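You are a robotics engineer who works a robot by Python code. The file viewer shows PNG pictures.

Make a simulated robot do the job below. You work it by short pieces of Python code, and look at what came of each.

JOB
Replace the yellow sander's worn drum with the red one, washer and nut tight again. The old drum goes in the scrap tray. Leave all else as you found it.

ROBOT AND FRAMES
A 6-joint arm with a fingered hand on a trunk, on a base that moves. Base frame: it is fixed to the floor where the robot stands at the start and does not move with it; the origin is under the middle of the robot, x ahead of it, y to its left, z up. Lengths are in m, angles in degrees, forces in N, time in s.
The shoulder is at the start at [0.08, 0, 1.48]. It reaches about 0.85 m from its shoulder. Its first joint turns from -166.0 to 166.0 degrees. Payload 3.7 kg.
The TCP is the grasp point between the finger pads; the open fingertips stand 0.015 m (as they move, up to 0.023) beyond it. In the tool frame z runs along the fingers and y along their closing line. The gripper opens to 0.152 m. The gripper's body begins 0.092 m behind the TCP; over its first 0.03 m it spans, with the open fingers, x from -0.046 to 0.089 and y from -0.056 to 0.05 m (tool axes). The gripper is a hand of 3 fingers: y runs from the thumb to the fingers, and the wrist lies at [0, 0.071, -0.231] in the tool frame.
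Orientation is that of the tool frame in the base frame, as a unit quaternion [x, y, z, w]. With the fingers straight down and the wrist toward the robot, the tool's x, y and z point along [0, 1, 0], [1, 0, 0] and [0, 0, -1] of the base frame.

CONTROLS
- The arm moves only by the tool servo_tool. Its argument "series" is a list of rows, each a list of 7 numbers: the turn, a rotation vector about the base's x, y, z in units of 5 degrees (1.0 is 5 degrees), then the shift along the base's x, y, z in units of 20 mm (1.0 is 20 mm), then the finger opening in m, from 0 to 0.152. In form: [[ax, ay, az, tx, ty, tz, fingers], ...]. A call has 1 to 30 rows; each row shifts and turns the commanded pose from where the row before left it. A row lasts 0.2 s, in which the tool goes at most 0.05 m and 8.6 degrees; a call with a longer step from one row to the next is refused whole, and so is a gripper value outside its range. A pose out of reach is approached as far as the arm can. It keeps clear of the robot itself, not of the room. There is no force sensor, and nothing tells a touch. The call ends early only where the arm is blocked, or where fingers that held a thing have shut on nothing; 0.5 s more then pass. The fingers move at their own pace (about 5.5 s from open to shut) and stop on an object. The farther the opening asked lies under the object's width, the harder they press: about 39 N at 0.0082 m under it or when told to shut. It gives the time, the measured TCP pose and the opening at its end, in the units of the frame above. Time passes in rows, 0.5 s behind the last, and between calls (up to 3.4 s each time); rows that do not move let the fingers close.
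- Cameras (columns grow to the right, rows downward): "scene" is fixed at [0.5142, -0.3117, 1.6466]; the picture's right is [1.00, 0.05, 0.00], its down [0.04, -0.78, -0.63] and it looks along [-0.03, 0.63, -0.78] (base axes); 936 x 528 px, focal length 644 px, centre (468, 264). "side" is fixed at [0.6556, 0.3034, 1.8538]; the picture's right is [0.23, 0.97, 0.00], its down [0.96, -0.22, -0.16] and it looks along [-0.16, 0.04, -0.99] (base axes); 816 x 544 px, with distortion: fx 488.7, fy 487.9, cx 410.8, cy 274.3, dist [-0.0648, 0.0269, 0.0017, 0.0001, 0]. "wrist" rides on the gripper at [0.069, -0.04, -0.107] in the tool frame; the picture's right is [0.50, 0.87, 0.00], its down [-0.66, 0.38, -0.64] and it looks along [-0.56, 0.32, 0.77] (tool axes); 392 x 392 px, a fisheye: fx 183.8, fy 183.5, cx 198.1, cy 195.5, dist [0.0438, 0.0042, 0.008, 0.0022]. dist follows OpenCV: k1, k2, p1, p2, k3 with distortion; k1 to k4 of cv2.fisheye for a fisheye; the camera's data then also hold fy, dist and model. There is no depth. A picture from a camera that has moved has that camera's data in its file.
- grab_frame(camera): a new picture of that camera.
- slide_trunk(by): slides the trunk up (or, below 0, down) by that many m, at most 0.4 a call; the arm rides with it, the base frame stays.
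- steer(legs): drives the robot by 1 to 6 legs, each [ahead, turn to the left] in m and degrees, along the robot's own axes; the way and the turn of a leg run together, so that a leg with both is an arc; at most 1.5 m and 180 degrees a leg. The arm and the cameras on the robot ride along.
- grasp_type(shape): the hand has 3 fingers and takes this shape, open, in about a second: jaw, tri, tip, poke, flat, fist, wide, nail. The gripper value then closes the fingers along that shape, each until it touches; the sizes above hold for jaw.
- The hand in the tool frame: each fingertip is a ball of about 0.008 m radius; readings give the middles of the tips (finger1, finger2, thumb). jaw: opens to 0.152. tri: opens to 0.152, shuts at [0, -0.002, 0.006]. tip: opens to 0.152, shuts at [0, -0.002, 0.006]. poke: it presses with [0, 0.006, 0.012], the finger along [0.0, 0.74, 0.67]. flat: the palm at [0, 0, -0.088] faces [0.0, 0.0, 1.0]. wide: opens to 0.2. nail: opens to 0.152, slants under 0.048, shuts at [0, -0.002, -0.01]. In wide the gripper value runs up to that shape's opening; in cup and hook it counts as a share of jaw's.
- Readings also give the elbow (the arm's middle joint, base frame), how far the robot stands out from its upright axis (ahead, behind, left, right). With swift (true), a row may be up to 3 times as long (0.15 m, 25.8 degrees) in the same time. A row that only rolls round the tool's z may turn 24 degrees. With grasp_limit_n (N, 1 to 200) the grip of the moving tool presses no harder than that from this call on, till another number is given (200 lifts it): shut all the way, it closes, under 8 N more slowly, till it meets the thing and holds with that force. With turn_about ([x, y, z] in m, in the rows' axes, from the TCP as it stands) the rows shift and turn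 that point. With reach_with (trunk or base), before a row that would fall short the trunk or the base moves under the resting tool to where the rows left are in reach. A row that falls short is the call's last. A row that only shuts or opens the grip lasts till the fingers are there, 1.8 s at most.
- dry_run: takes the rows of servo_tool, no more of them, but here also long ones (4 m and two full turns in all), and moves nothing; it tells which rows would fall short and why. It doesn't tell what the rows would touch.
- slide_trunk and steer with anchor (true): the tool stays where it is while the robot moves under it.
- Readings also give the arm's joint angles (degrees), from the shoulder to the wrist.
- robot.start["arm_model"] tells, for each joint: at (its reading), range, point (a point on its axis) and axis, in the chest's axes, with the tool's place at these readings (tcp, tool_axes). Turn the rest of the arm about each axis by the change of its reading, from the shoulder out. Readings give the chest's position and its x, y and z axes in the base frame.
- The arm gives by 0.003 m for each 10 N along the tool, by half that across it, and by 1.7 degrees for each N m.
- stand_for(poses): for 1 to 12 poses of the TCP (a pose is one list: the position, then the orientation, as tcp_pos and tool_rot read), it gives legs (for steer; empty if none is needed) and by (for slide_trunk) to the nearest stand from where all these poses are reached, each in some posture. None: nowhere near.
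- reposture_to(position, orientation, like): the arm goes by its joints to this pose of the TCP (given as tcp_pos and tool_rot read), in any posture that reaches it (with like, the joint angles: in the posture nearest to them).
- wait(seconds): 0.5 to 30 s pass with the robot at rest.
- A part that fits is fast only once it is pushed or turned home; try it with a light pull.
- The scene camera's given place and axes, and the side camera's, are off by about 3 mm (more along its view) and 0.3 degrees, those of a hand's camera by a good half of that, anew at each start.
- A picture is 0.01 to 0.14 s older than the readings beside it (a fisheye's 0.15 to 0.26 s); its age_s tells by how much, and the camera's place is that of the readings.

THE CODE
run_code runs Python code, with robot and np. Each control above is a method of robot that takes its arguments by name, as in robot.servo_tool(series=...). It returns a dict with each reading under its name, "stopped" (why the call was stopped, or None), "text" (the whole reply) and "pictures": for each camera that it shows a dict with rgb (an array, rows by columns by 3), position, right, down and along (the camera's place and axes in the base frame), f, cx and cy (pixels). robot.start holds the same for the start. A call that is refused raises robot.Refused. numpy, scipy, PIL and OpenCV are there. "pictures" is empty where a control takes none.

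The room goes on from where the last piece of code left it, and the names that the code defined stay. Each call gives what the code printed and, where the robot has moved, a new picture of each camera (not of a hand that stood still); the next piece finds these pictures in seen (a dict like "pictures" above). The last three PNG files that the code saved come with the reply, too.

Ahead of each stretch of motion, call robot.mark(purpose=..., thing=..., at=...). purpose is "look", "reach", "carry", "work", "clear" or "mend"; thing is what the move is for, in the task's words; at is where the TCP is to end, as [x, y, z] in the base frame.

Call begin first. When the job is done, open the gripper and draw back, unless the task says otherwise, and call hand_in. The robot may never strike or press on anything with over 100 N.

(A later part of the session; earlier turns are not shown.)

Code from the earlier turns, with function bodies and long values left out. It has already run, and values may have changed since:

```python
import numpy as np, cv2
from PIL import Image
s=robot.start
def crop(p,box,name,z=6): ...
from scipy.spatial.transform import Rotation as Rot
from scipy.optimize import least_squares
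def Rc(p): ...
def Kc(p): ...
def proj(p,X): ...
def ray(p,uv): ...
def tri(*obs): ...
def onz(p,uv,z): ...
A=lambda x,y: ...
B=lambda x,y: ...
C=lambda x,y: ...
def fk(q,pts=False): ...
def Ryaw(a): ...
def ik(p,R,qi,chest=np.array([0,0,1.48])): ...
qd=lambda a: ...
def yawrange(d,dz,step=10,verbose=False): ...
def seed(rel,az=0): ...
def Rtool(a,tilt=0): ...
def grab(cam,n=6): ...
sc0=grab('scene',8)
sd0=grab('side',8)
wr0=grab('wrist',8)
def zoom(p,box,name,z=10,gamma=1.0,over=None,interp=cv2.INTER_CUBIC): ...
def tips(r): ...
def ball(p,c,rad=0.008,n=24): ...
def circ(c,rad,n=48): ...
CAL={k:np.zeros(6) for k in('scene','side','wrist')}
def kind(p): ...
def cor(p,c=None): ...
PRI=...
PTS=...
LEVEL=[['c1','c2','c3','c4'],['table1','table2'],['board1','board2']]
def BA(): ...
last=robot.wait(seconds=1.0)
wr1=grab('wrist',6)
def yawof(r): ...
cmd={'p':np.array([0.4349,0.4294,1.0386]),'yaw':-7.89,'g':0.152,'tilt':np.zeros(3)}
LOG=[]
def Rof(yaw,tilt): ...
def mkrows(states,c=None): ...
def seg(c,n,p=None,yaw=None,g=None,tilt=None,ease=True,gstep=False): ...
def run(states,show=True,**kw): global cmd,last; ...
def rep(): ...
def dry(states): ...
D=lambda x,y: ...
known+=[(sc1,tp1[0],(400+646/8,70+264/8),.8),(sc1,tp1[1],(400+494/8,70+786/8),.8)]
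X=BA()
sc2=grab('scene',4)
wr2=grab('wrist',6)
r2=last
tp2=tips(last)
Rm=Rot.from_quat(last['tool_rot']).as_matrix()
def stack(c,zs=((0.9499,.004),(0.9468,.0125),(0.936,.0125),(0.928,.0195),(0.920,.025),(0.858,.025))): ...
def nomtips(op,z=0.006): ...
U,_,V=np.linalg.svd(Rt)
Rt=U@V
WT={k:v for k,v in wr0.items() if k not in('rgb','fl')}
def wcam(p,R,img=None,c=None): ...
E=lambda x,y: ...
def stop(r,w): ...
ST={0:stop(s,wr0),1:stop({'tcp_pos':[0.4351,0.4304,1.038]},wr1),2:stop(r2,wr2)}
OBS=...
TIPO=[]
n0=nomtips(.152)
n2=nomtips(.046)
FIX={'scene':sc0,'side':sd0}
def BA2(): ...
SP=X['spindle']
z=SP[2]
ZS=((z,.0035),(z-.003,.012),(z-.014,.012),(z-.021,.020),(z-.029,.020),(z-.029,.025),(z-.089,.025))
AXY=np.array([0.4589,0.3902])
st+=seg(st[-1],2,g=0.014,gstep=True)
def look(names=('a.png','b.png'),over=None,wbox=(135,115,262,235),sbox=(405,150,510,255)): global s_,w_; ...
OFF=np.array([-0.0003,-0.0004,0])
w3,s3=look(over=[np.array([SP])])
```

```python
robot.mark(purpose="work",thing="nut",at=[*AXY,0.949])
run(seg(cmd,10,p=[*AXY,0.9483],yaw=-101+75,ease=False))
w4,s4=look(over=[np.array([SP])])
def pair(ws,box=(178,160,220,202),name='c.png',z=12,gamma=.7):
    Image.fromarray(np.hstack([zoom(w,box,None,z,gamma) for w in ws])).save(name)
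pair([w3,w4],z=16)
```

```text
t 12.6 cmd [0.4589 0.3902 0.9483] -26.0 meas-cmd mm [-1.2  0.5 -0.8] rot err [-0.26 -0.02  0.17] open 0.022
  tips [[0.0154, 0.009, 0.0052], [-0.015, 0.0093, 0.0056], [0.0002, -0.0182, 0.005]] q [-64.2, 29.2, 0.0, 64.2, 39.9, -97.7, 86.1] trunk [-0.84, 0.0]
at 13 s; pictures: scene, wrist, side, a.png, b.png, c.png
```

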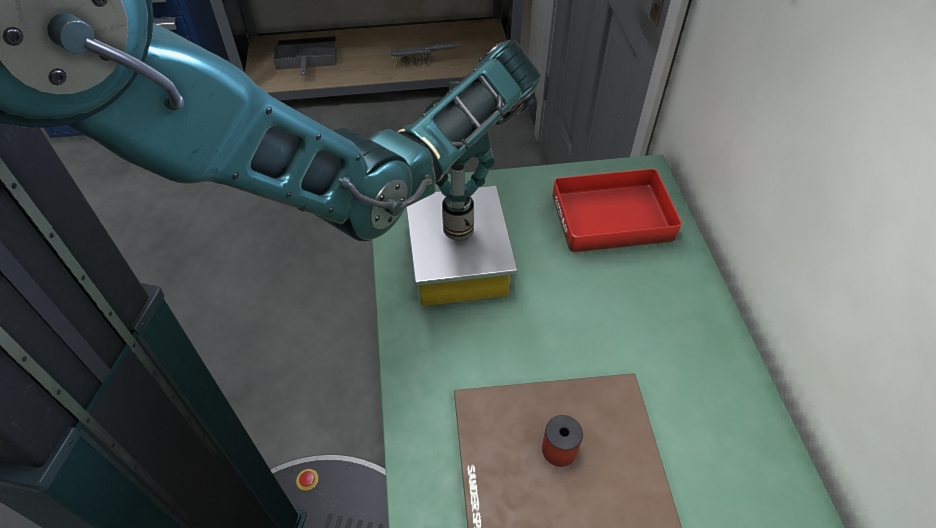

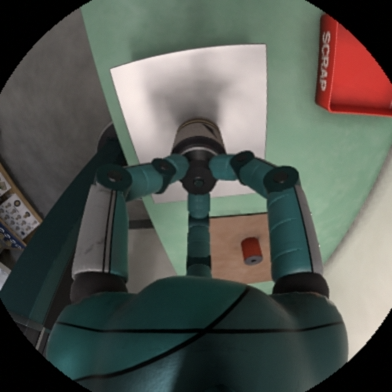

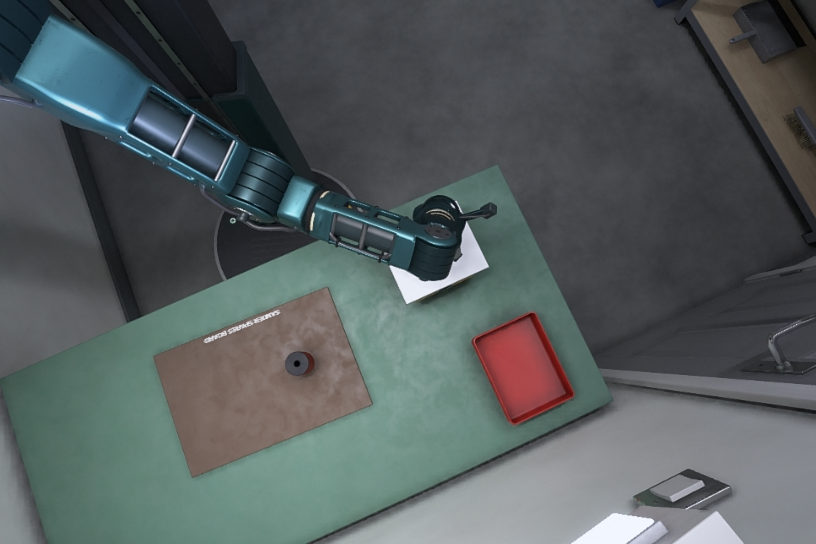

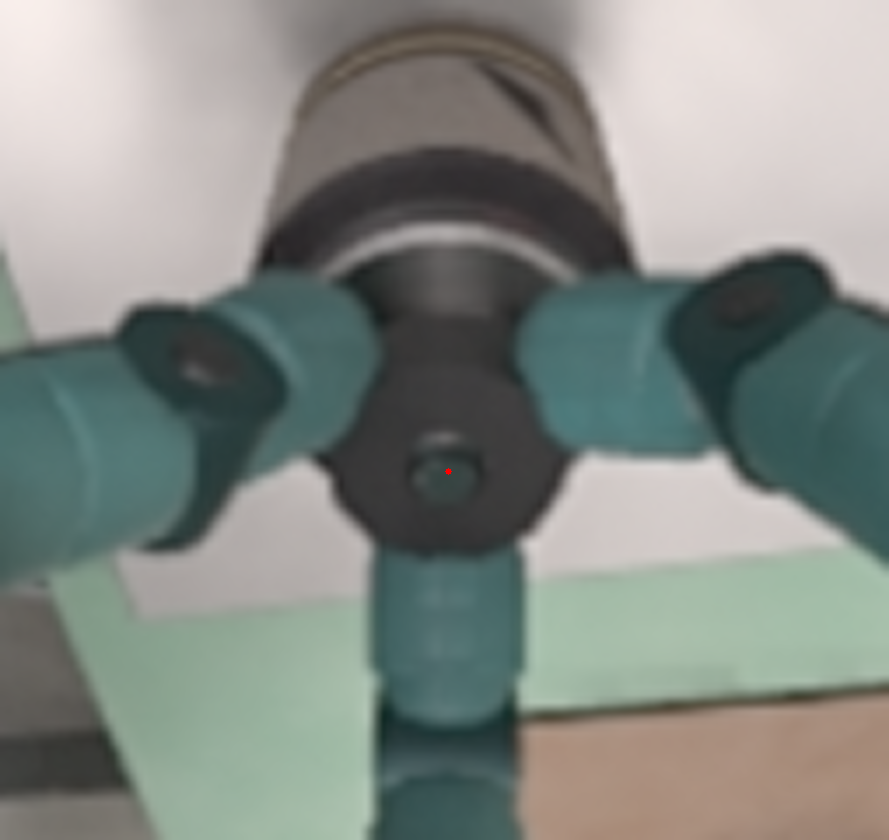

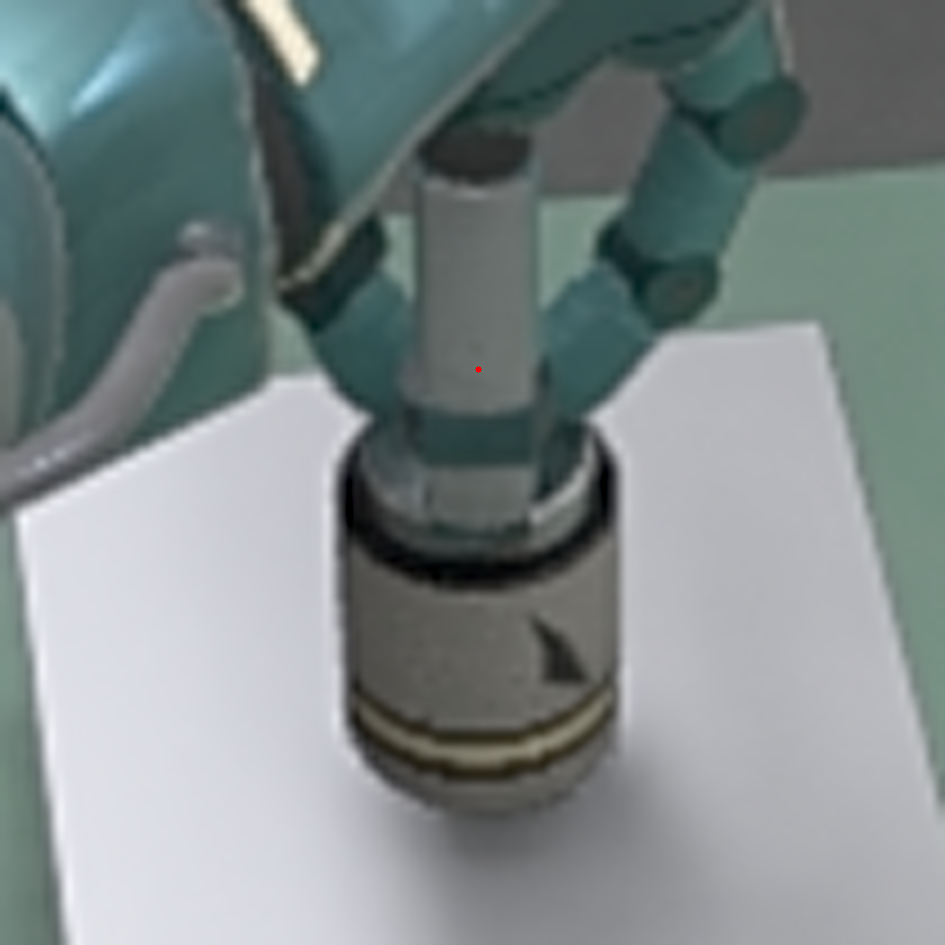

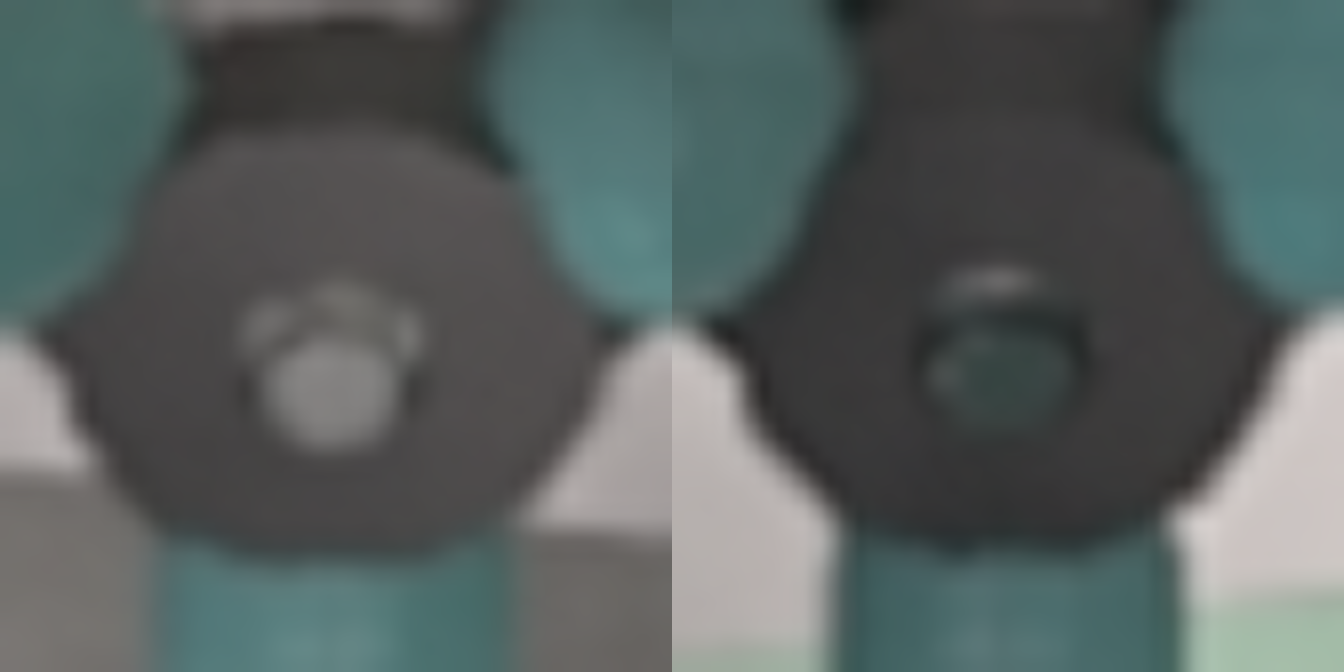

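```python
st=seg(cmd,30,p=[*AXY,0.9498],yaw=230,ease=False)
dry(st)
run(st)
w5,s5=look(over=[np.array([SP])])
pair([w3,w4,w5],z=12)
```

```text
every row is in reach
t 19.1 cmd [0.4589 0.3902 0.9498] 230.0 meas-cmd mm [-0.5 -0.1 -2.5] rot err [-0.16 -0.43 -0.13] open 0.0215
  tips [[0.0152, 0.0088, 0.0054], [-0.0153, 0.0089, 0.0053], [-0.0006, -0.0179, 0.0052]] q [-75.9, 15.4, 0.0, 86.3, -13.3, -63.6, -160.1] trunk [-0.84, 0.0]
at 19 s; pictures: scene, wrist, side, a.png, b.png, c.png
```

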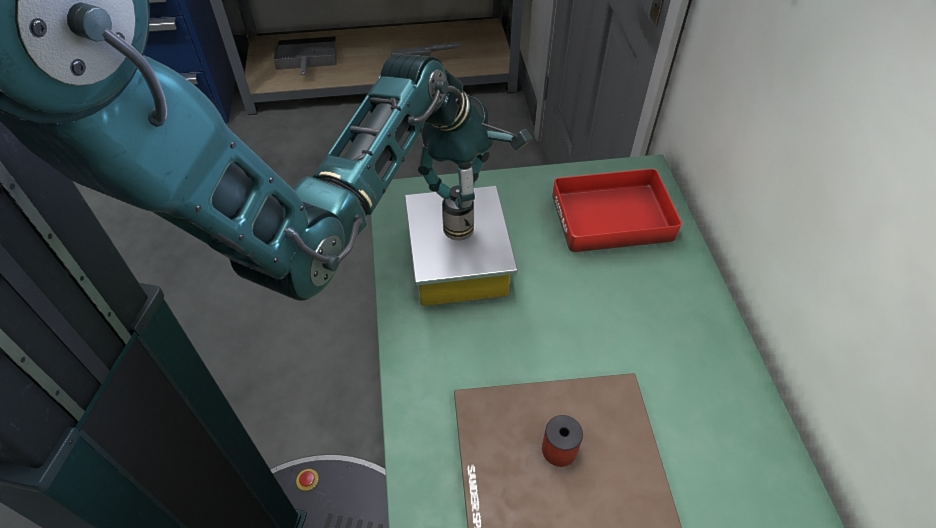

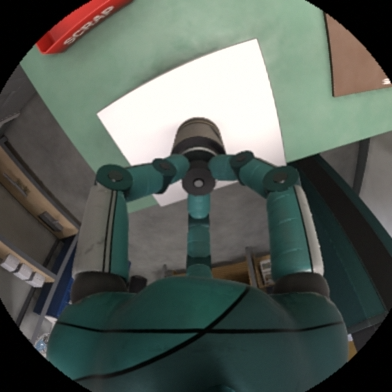

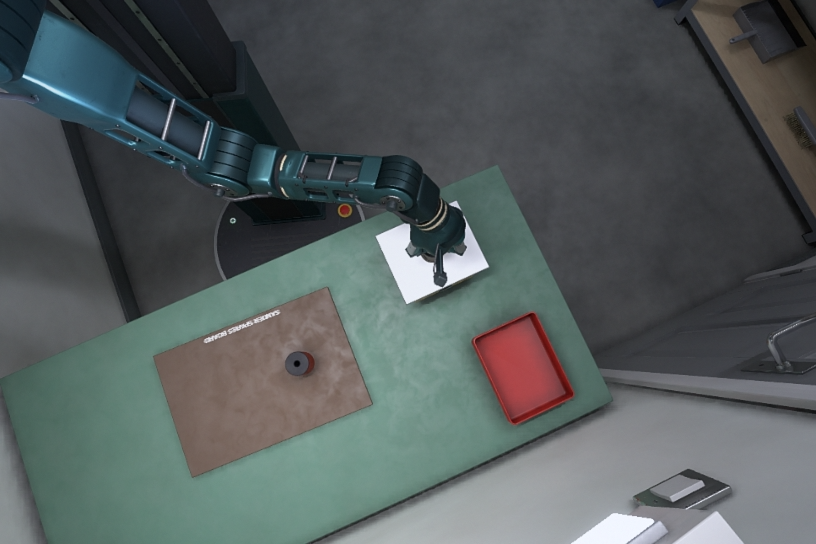

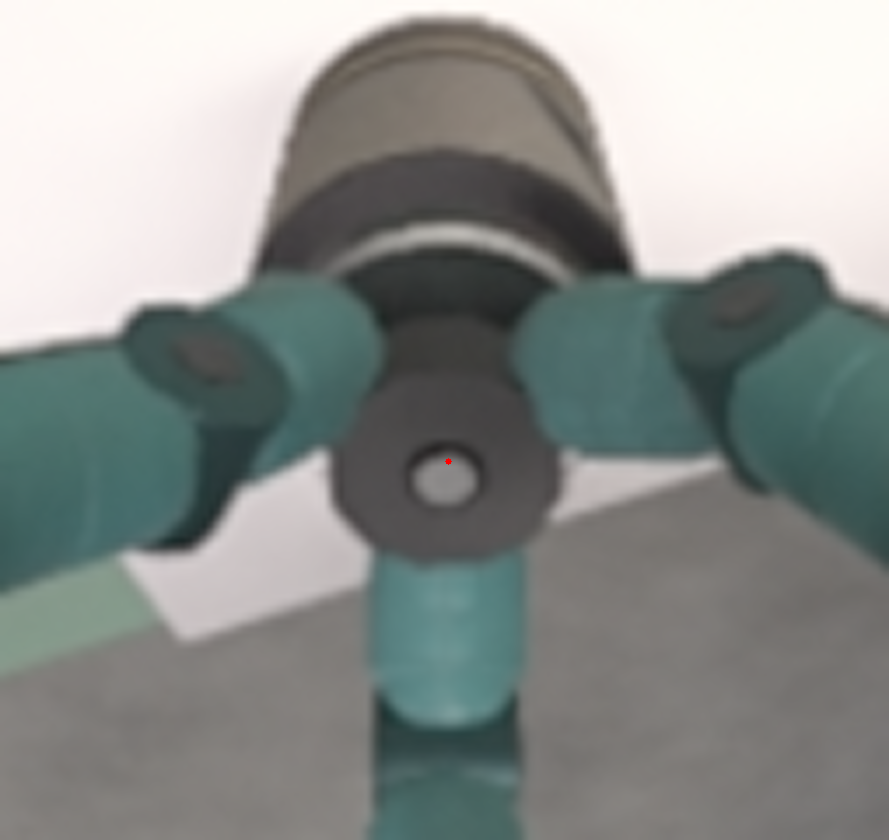

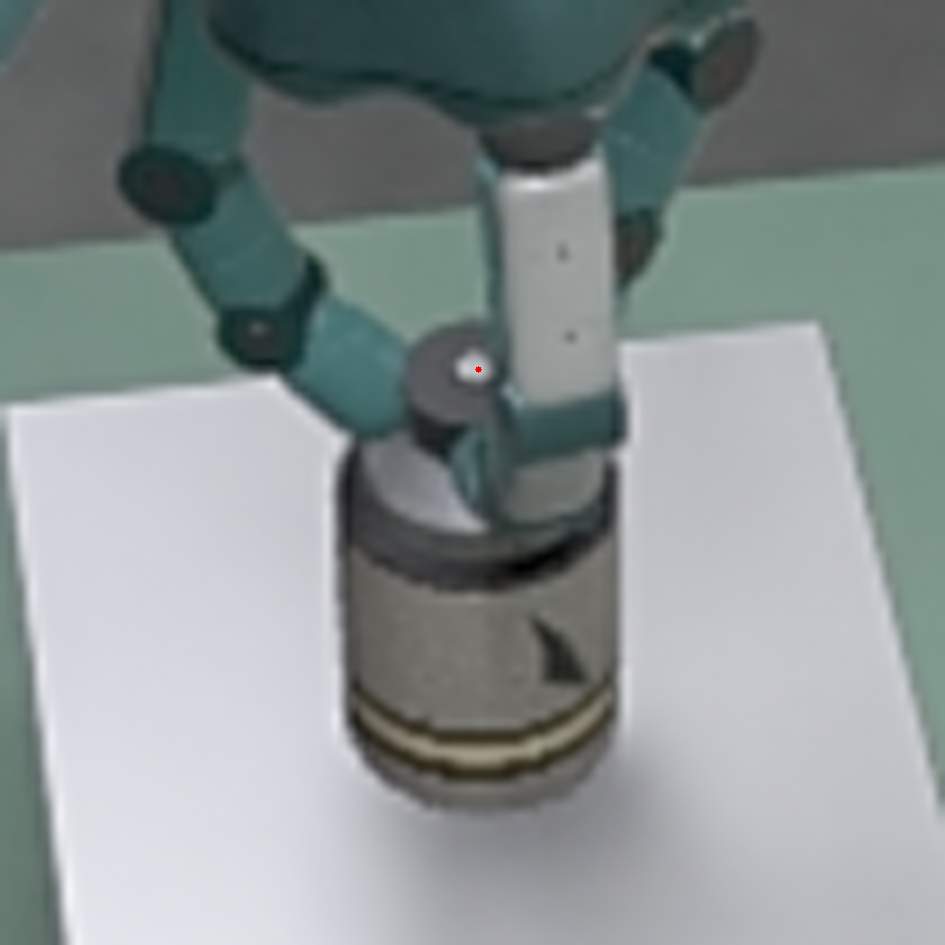

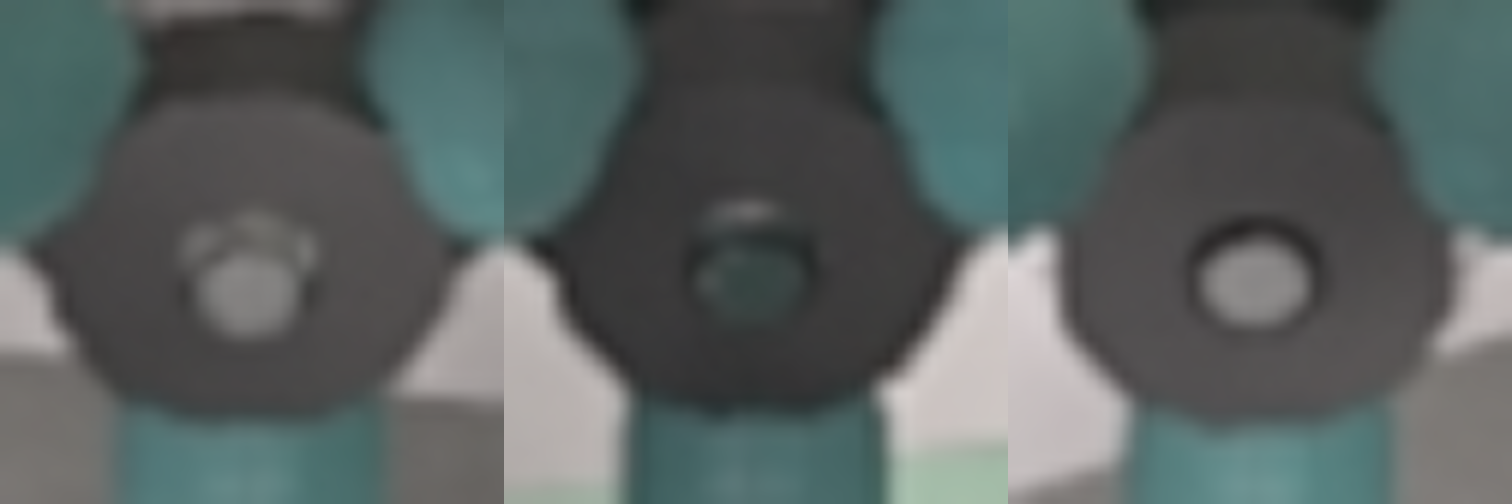

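```python
run(seg(cmd,2,p=[*AXY,0.9525],ease=False))
w6,s6=look(over=[np.array([SP])])
pair([w3,w5,w6],z=12)
for c,r in LOG:
    ch=np.array(r['chest position']); Ax=np.array(r['chest axes']).T
    print(((ch+Ax@fk(np.array(r['joint angles']))[0]-c['p'])*1000).round(1),ch,r['chest axes'][2])
```

```text
t 20.0 cmd [0.4589 0.3902 0.9525] 230.0 meas-cmd mm [-0.4 -0.2 -4.9] rot err [-0.36  0.01  0.12] open 0.0215
  tips [[0.0152, 0.0088, 0.0054], [-0.0153, 0.0089, 0.0053], [-0.0006, -0.0179, 0.0052]] q [-75.7, 15.5, 0.0, 86.4, -12.8, -64.0, -160.6] trunk [-0.84, 0.0]
[ 0.1 -0.2 -0.2] [ 0.187  -0.0121  1.4795] [0.0, 0.0001, 1.0]
[-0.5 -0.9 -0.4] [ 0.1875 -0.0122  1.4803] [0.0002, 0.0008, 1.0]
[ 0.1  0.2 -1. ] [ 0.1881 -0.0114  1.4788] [0.0008, 0.0013, 1.0]
[-0.1  0.1 -2.3] [ 0.1869 -0.0114  1.4788] [-0.0001, 0.0008, 1.0]
[ 0.5 -2.  -4.4] [ 0.1876 -0.0125  1.479 ] [0.0001, 0.0014, 1.0]
at 20 s; pictures: scene, wrist, side, a.png, b.png, c.png
```

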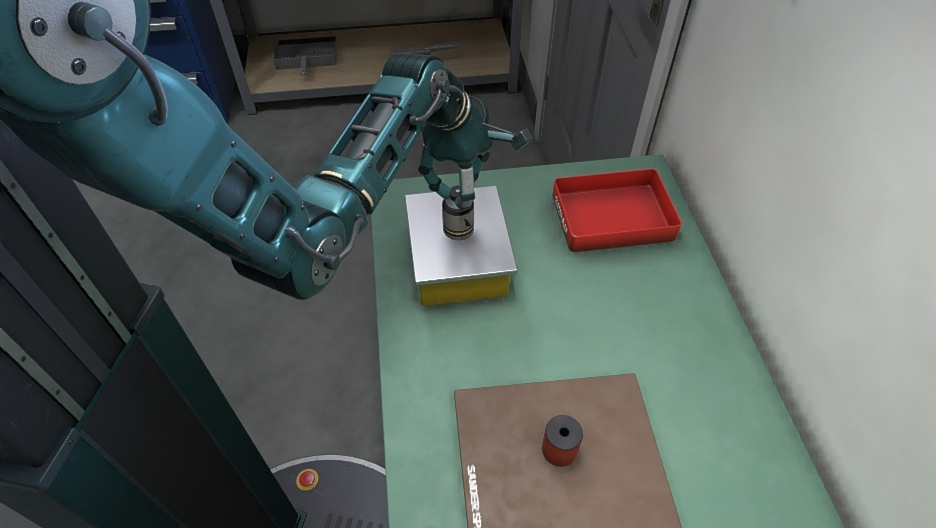

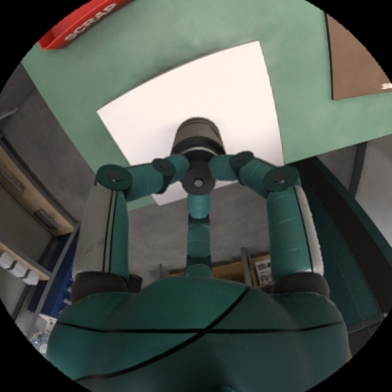

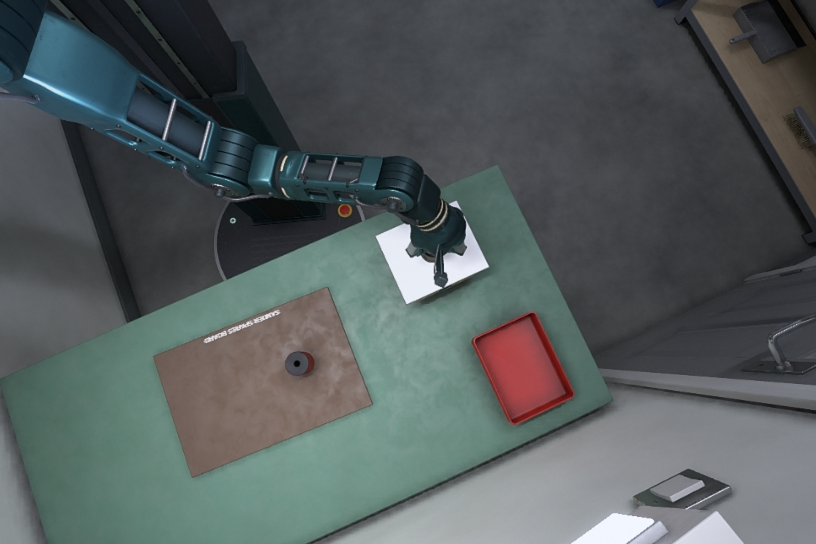

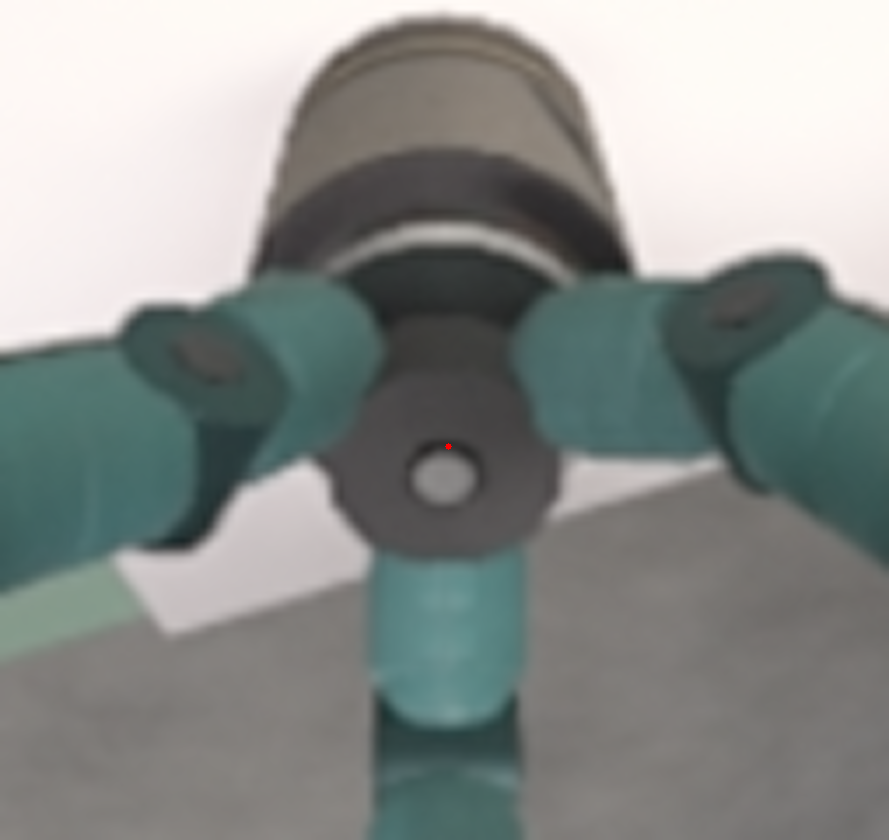

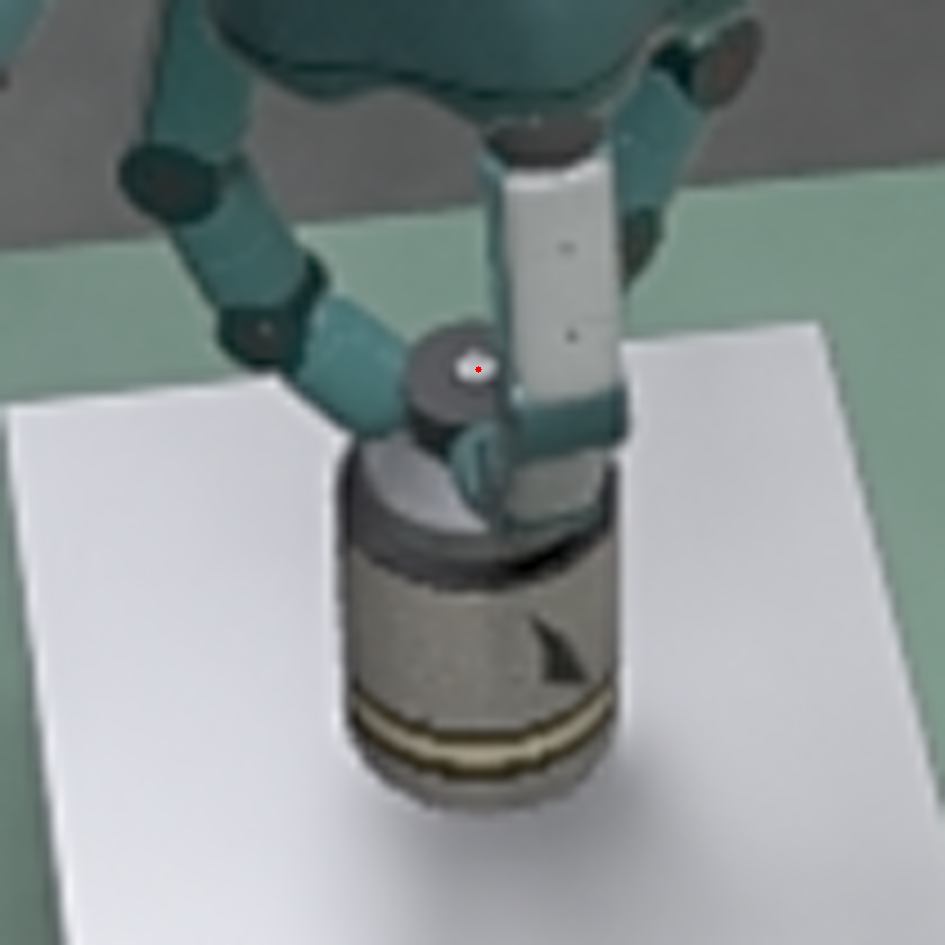

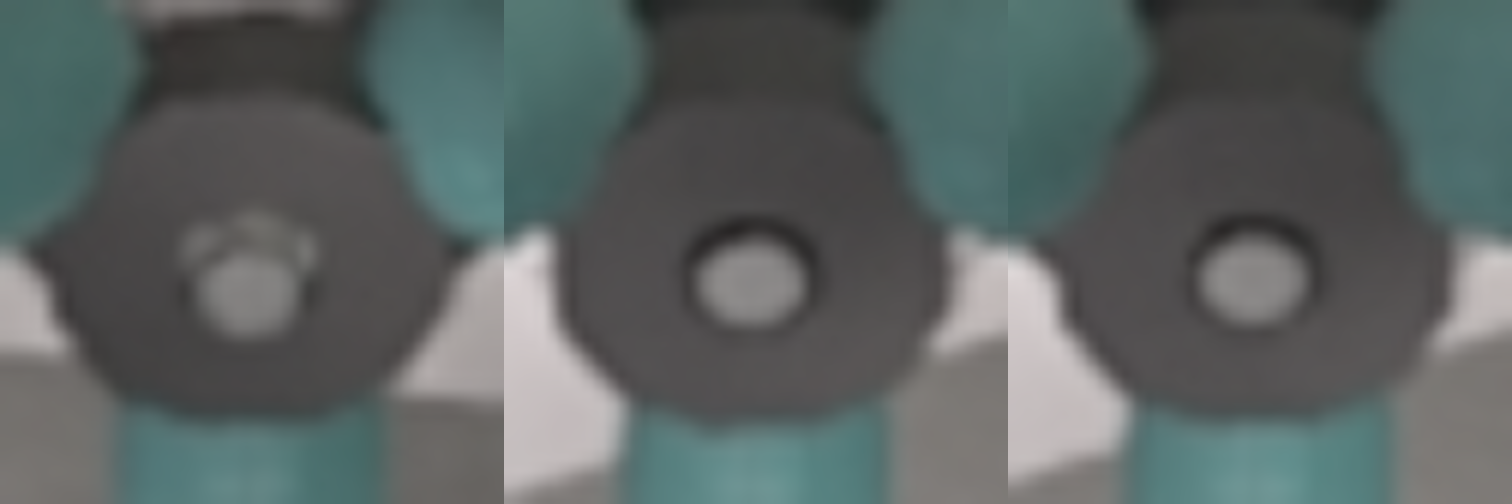

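```python
Y0,Y1=-103,233
def regrip(z,yaw,g=0.014):
    st=seg(cmd,1,p=[*AXY,z],ease=False)
    st+=seg(st[-1],1,g=0.038,gstep=True)
    y0=st[-1]['yaw']; w=np.r_[.35,.7,[1]*19,.7,.35]; ys=y0+(yaw-y0)*np.cumsum(w)/w.sum()
    for y in ys: st+=seg(st[-1],1,yaw=y)
    st+=seg(st[-1],2,g=g,gstep=True)
    return st
robot.mark(purpose="work",thing="nut",at=[*AXY,0.951])
st=regrip(0.9495,Y0); dry(st); run(st)
w7,s7=look(over=[np.array([SP])])
st=seg(cmd,40,p=[*AXY,0.9515],yaw=Y1,ease=False)
for i in range(1,7): st[-i]['p']=st[-i]['p']+[0,0,0.002*(7-i)/6]
dry(st[:30])
if not last['stopped']: run(st)
w8,s8=look(over=[np.array([SP])])
pair([w3,w7,w8],z=12)
```

```text
every row is in reach
t 27.2 cmd [0.4589 0.3902 0.9495] -103.0 meas-cmd mm [ 0.8 -0.1 -3. ] rot err [0.   0.   0.14] open 0.0252
  tips [[0.0152, 0.0088, 0.0054], [-0.0153, 0.0089, 0.0053], [-0.0007, -0.0183, 0.004]] q [-70.8, 15.2, 0.0, 86.5, 10.3, -62.9, 164.3] trunk [-0.84, 0.0]
every row is in reach
t 36.1 cmd [0.4589 0.3902 0.9535] 233.0 meas-cmd mm [-0.4 -0.1 -6. ] rot err [-0.43 -0.22 -0.2 ] open 0.0261
  tips [[0.0142, 0.0081, 0.0055], [-0.015, 0.0094, 0.004], [-0.0007, -0.0183, 0.004]] q [-75.4, 15.2, 0.0, 86.8, -10.9, -63.4, -164.0] trunk [-0.84, 0.0]
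at 36 s; pictures: scene, wrist, side, a.png, b.png, c.png
```

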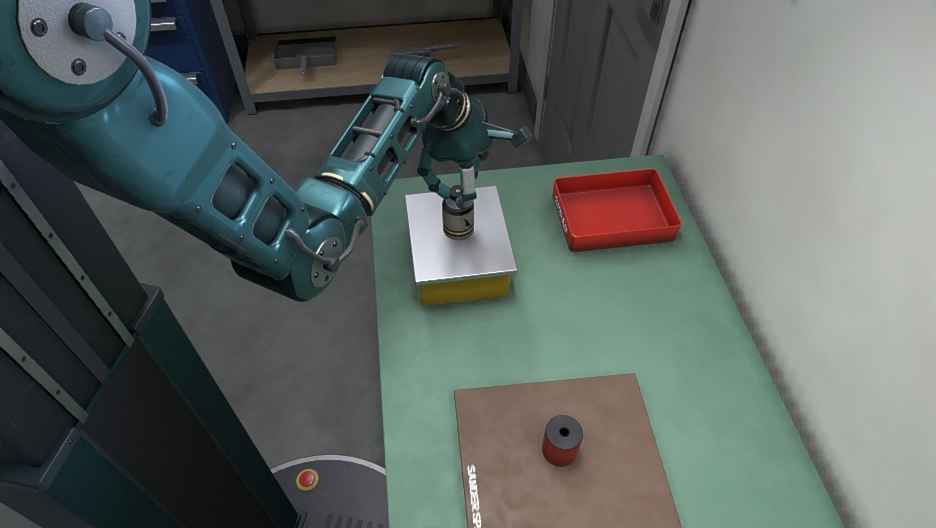

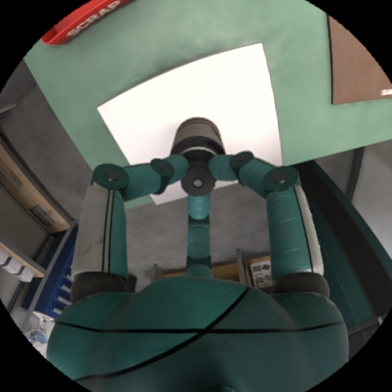

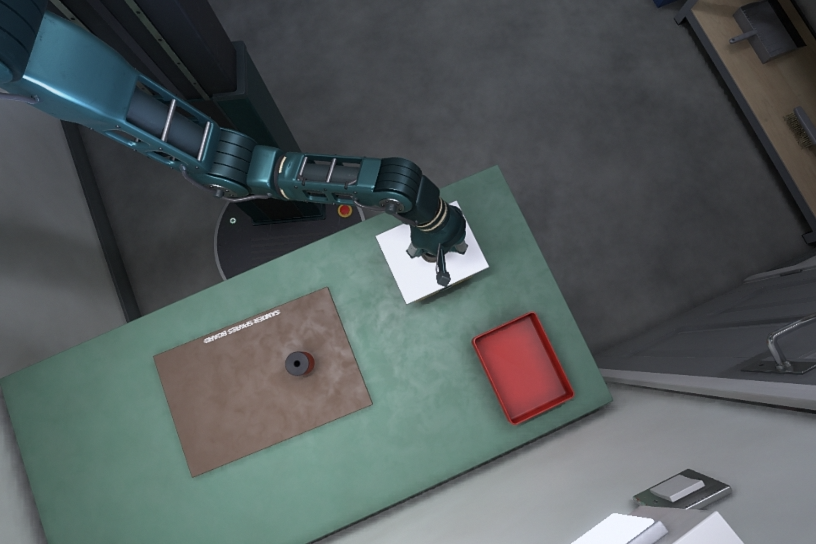

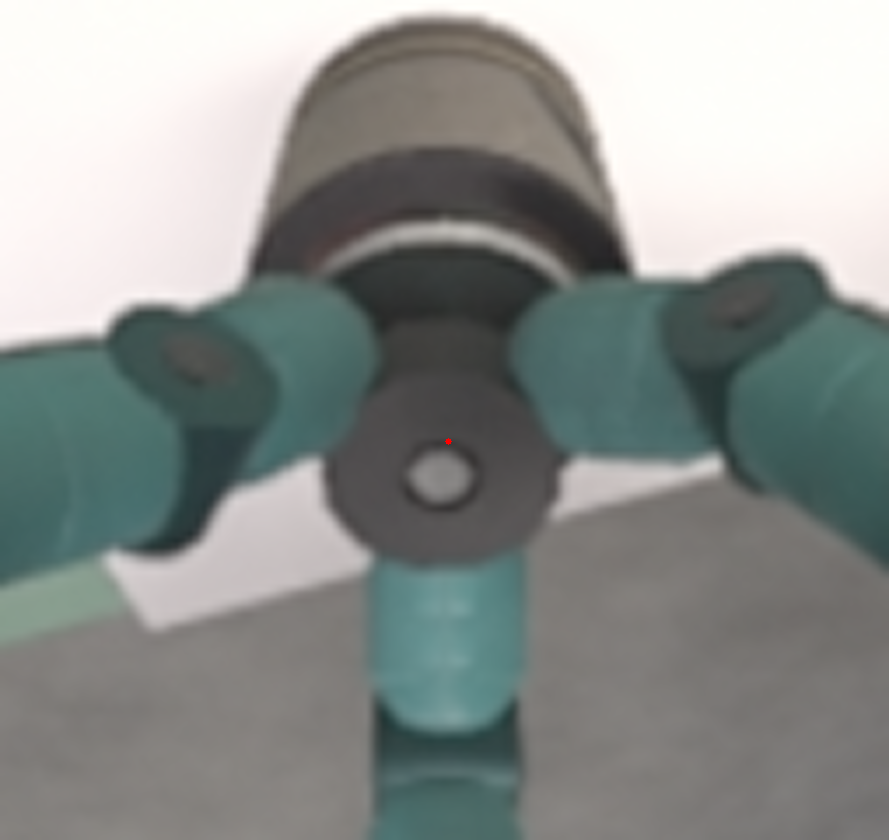

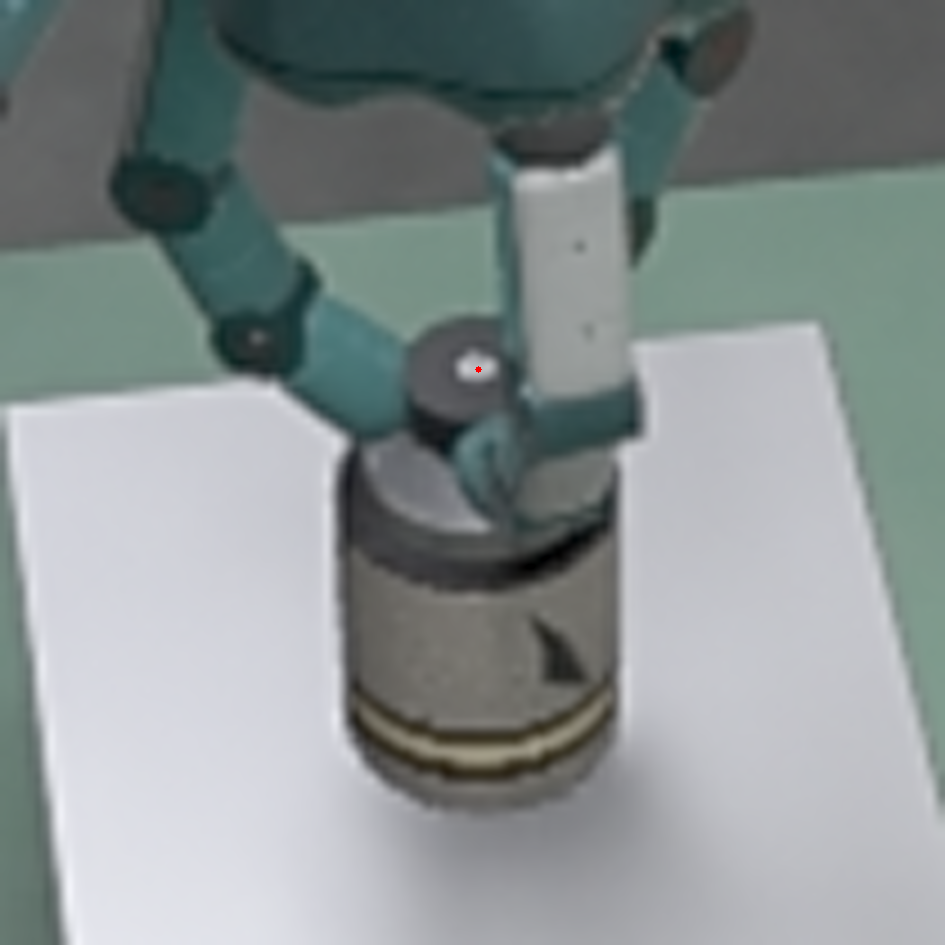

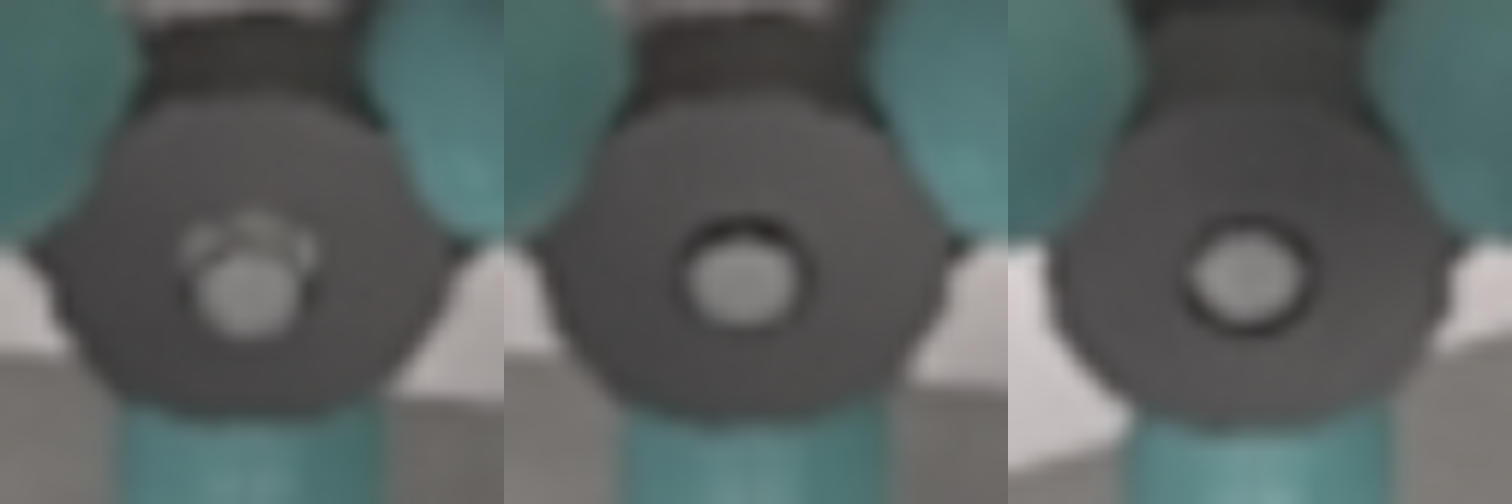

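```python
def rollback(c,yaw):
    st=seg(c,1,g=0.038,gstep=True)
    y0=st[-1]['yaw']; w=np.r_[.35,.7,[1]*19,.7,.35]; ys=y0+(yaw-y0)*np.cumsum(w)/w.sum()
    for y in ys: st+=seg(st[-1],1,yaw=y)
    return st
def where(r=None):
    r=r or last
    ch=np.array(r['chest position']); Ax=np.array(r['chest axes']).T
    a=ch+Ax@fk(np.array(r['joint angles']))[0]; b=np.array(r['tcp_pos'])
    w=robot.grab_frame(camera='wrist')['pictures']['wrist']; c=w['position']-Rc(w).T@Rt@WT['position']
    m=np.mean([a,b,c],0)
    print('  fk',((a-cmd['p'])*1000).round(1),'tcp',((b-cmd['p'])*1000).round(1),'cam',((c-cmd['p'])*1000).round(1),'mean',m,((m-cmd['p'])*1000).round(1))
    return m
where()
run(rollback(cmd,Y0)); where()
w9,s9=look(over=[np.array([SP])])
```

```text
fk [ 1.2  0.2 -4.2] tcp [-0.4 -0.1 -6. ] cam [-0.8 -0.4 -4.3] mean [0.4589 0.3901 0.9487] [ 0.  -0.1 -4.8]
t 42.3 cmd [0.4589 0.3902 0.9535] -103.0 meas-cmd mm [ 0.5  0.1 -2.5] rot err [ 0.09 -0.24  0.14] open 0.0377
  tips [[0.0234, 0.014, 0.0059], [-0.0228, 0.0144, 0.0059], [0.0, -0.0272, 0.0062]] q [-70.8, 15.2, 0.0, 87.3, 10.1, -63.5, 164.4] trunk [-0.84, 0.0]
  fk [ 0.3 -0.8 -1.6] tcp [ 0.5  0.1 -2.5] cam [-1.  -0.2 -2.3] mean [0.4588 0.3899 0.9514] [-0.1 -0.3 -2.1]
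at 42 s; pictures: scene, wrist, side, a.png, b.png
```

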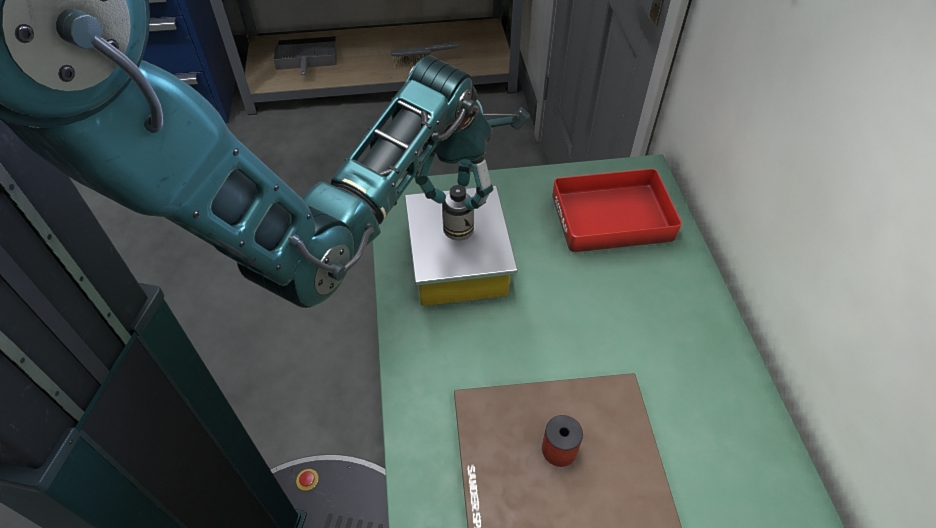

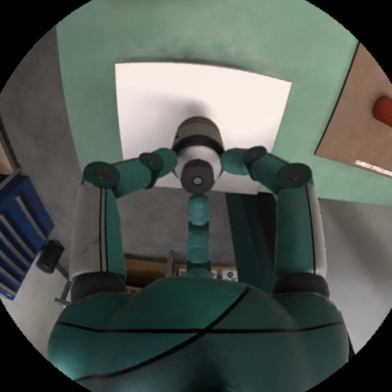

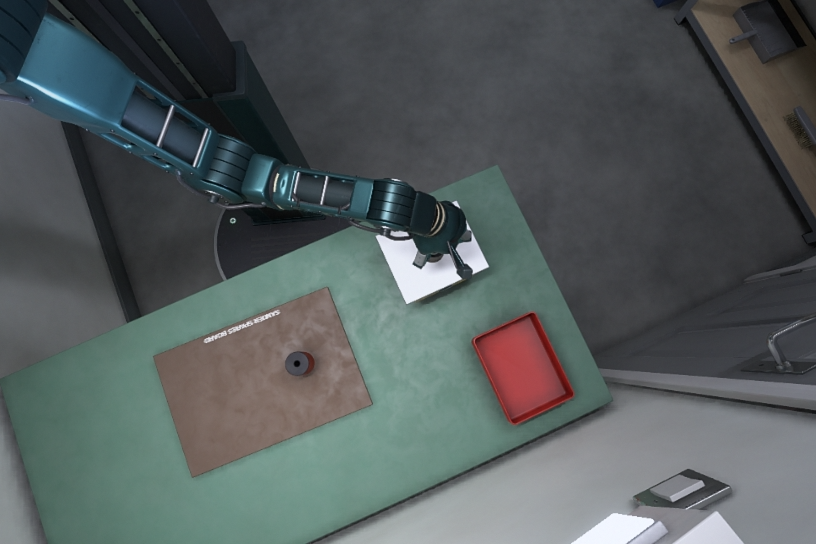

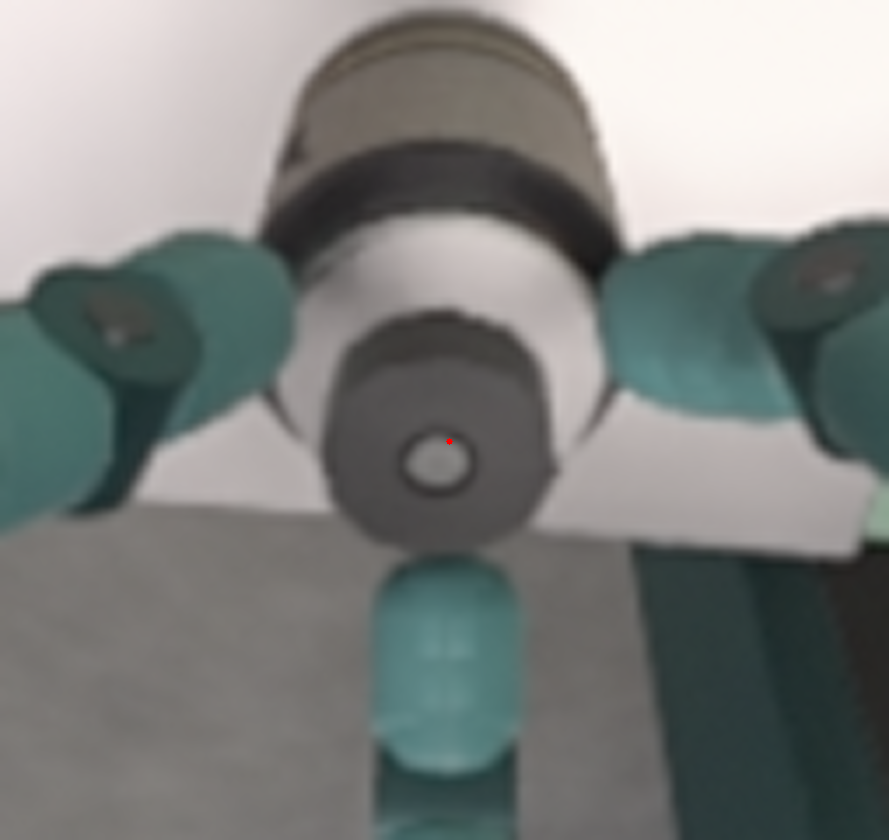

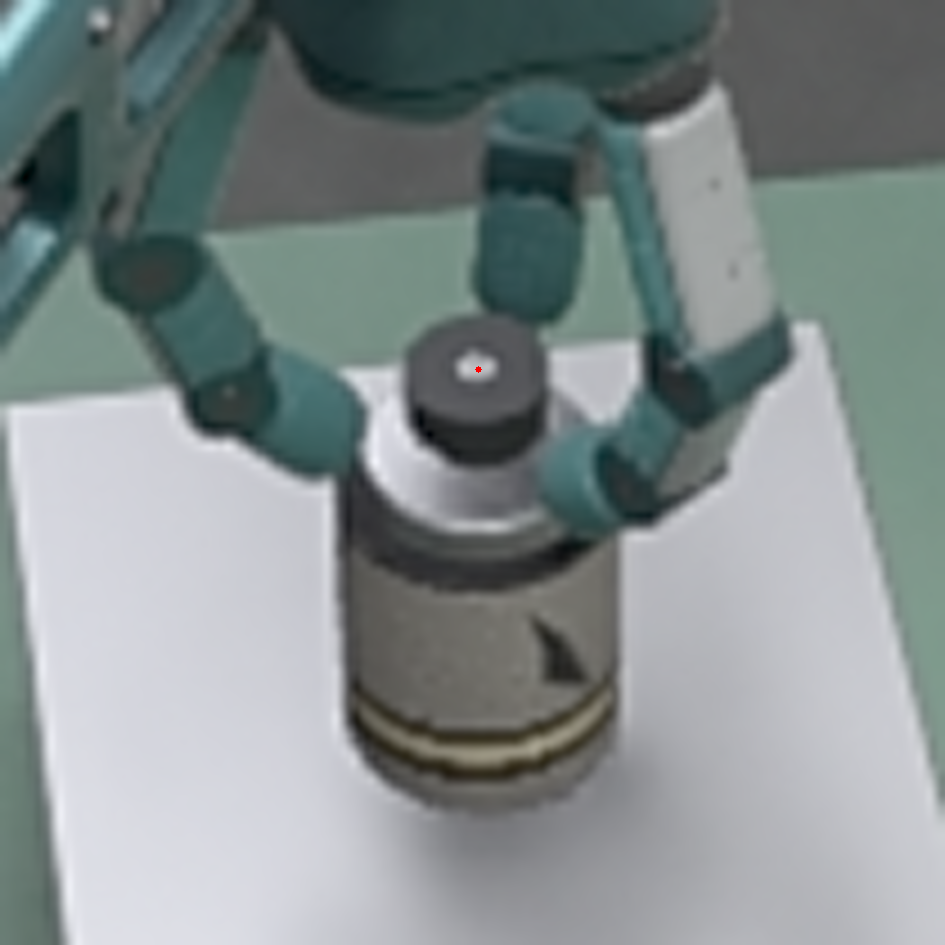

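```python
cmd['p']=np.array([0.4589,0.3899,0.9514])
def unscrew(z0,pull=0.002,g=0.015):
    st=seg(cmd,1,p=[*AXY,z0],g=g,gstep=True)
    st+=seg(st[-1],3)
    s2=seg(st[-1],40,p=[*AXY,z0+0.0012],yaw=Y1,ease=False)
    for i in range(1,7): s2[-i]['p']=s2[-i]['p']+[0,0,pull*(7-i)/6]
    return st,s2
a,b=unscrew(0.9508)
run(a+b); where()
w10,s10=look(over=[np.array([SP])])
pair([w3,w8,w10],z=12)
```

```text
t 52.6 cmd [0.4589 0.3902 0.954 ] 233.0 meas-cmd mm [ 0.6 -0.4 -3.5] rot err [-0.22 -0.29  0.17] open 0.0259
  tips [[0.0136, 0.0082, 0.0038], [-0.015, 0.0088, 0.0034], [0.0001, -0.0176, 0.0043]] q [-75.4, 15.3, 0.0, 87.2, -10.5, -63.7, -164.5] trunk [-0.84, 0.0]
  fk [-0.7 -0.5 -2.9] tcp [ 0.6 -0.4 -3.5] cam [-0.5  0.6 -2.7] mean [0.4587 0.3901 0.951 ] [-0.2 -0.1 -3. ]
at 53 s; pictures: scene, wrist, side, a.png, b.png, c.png
```

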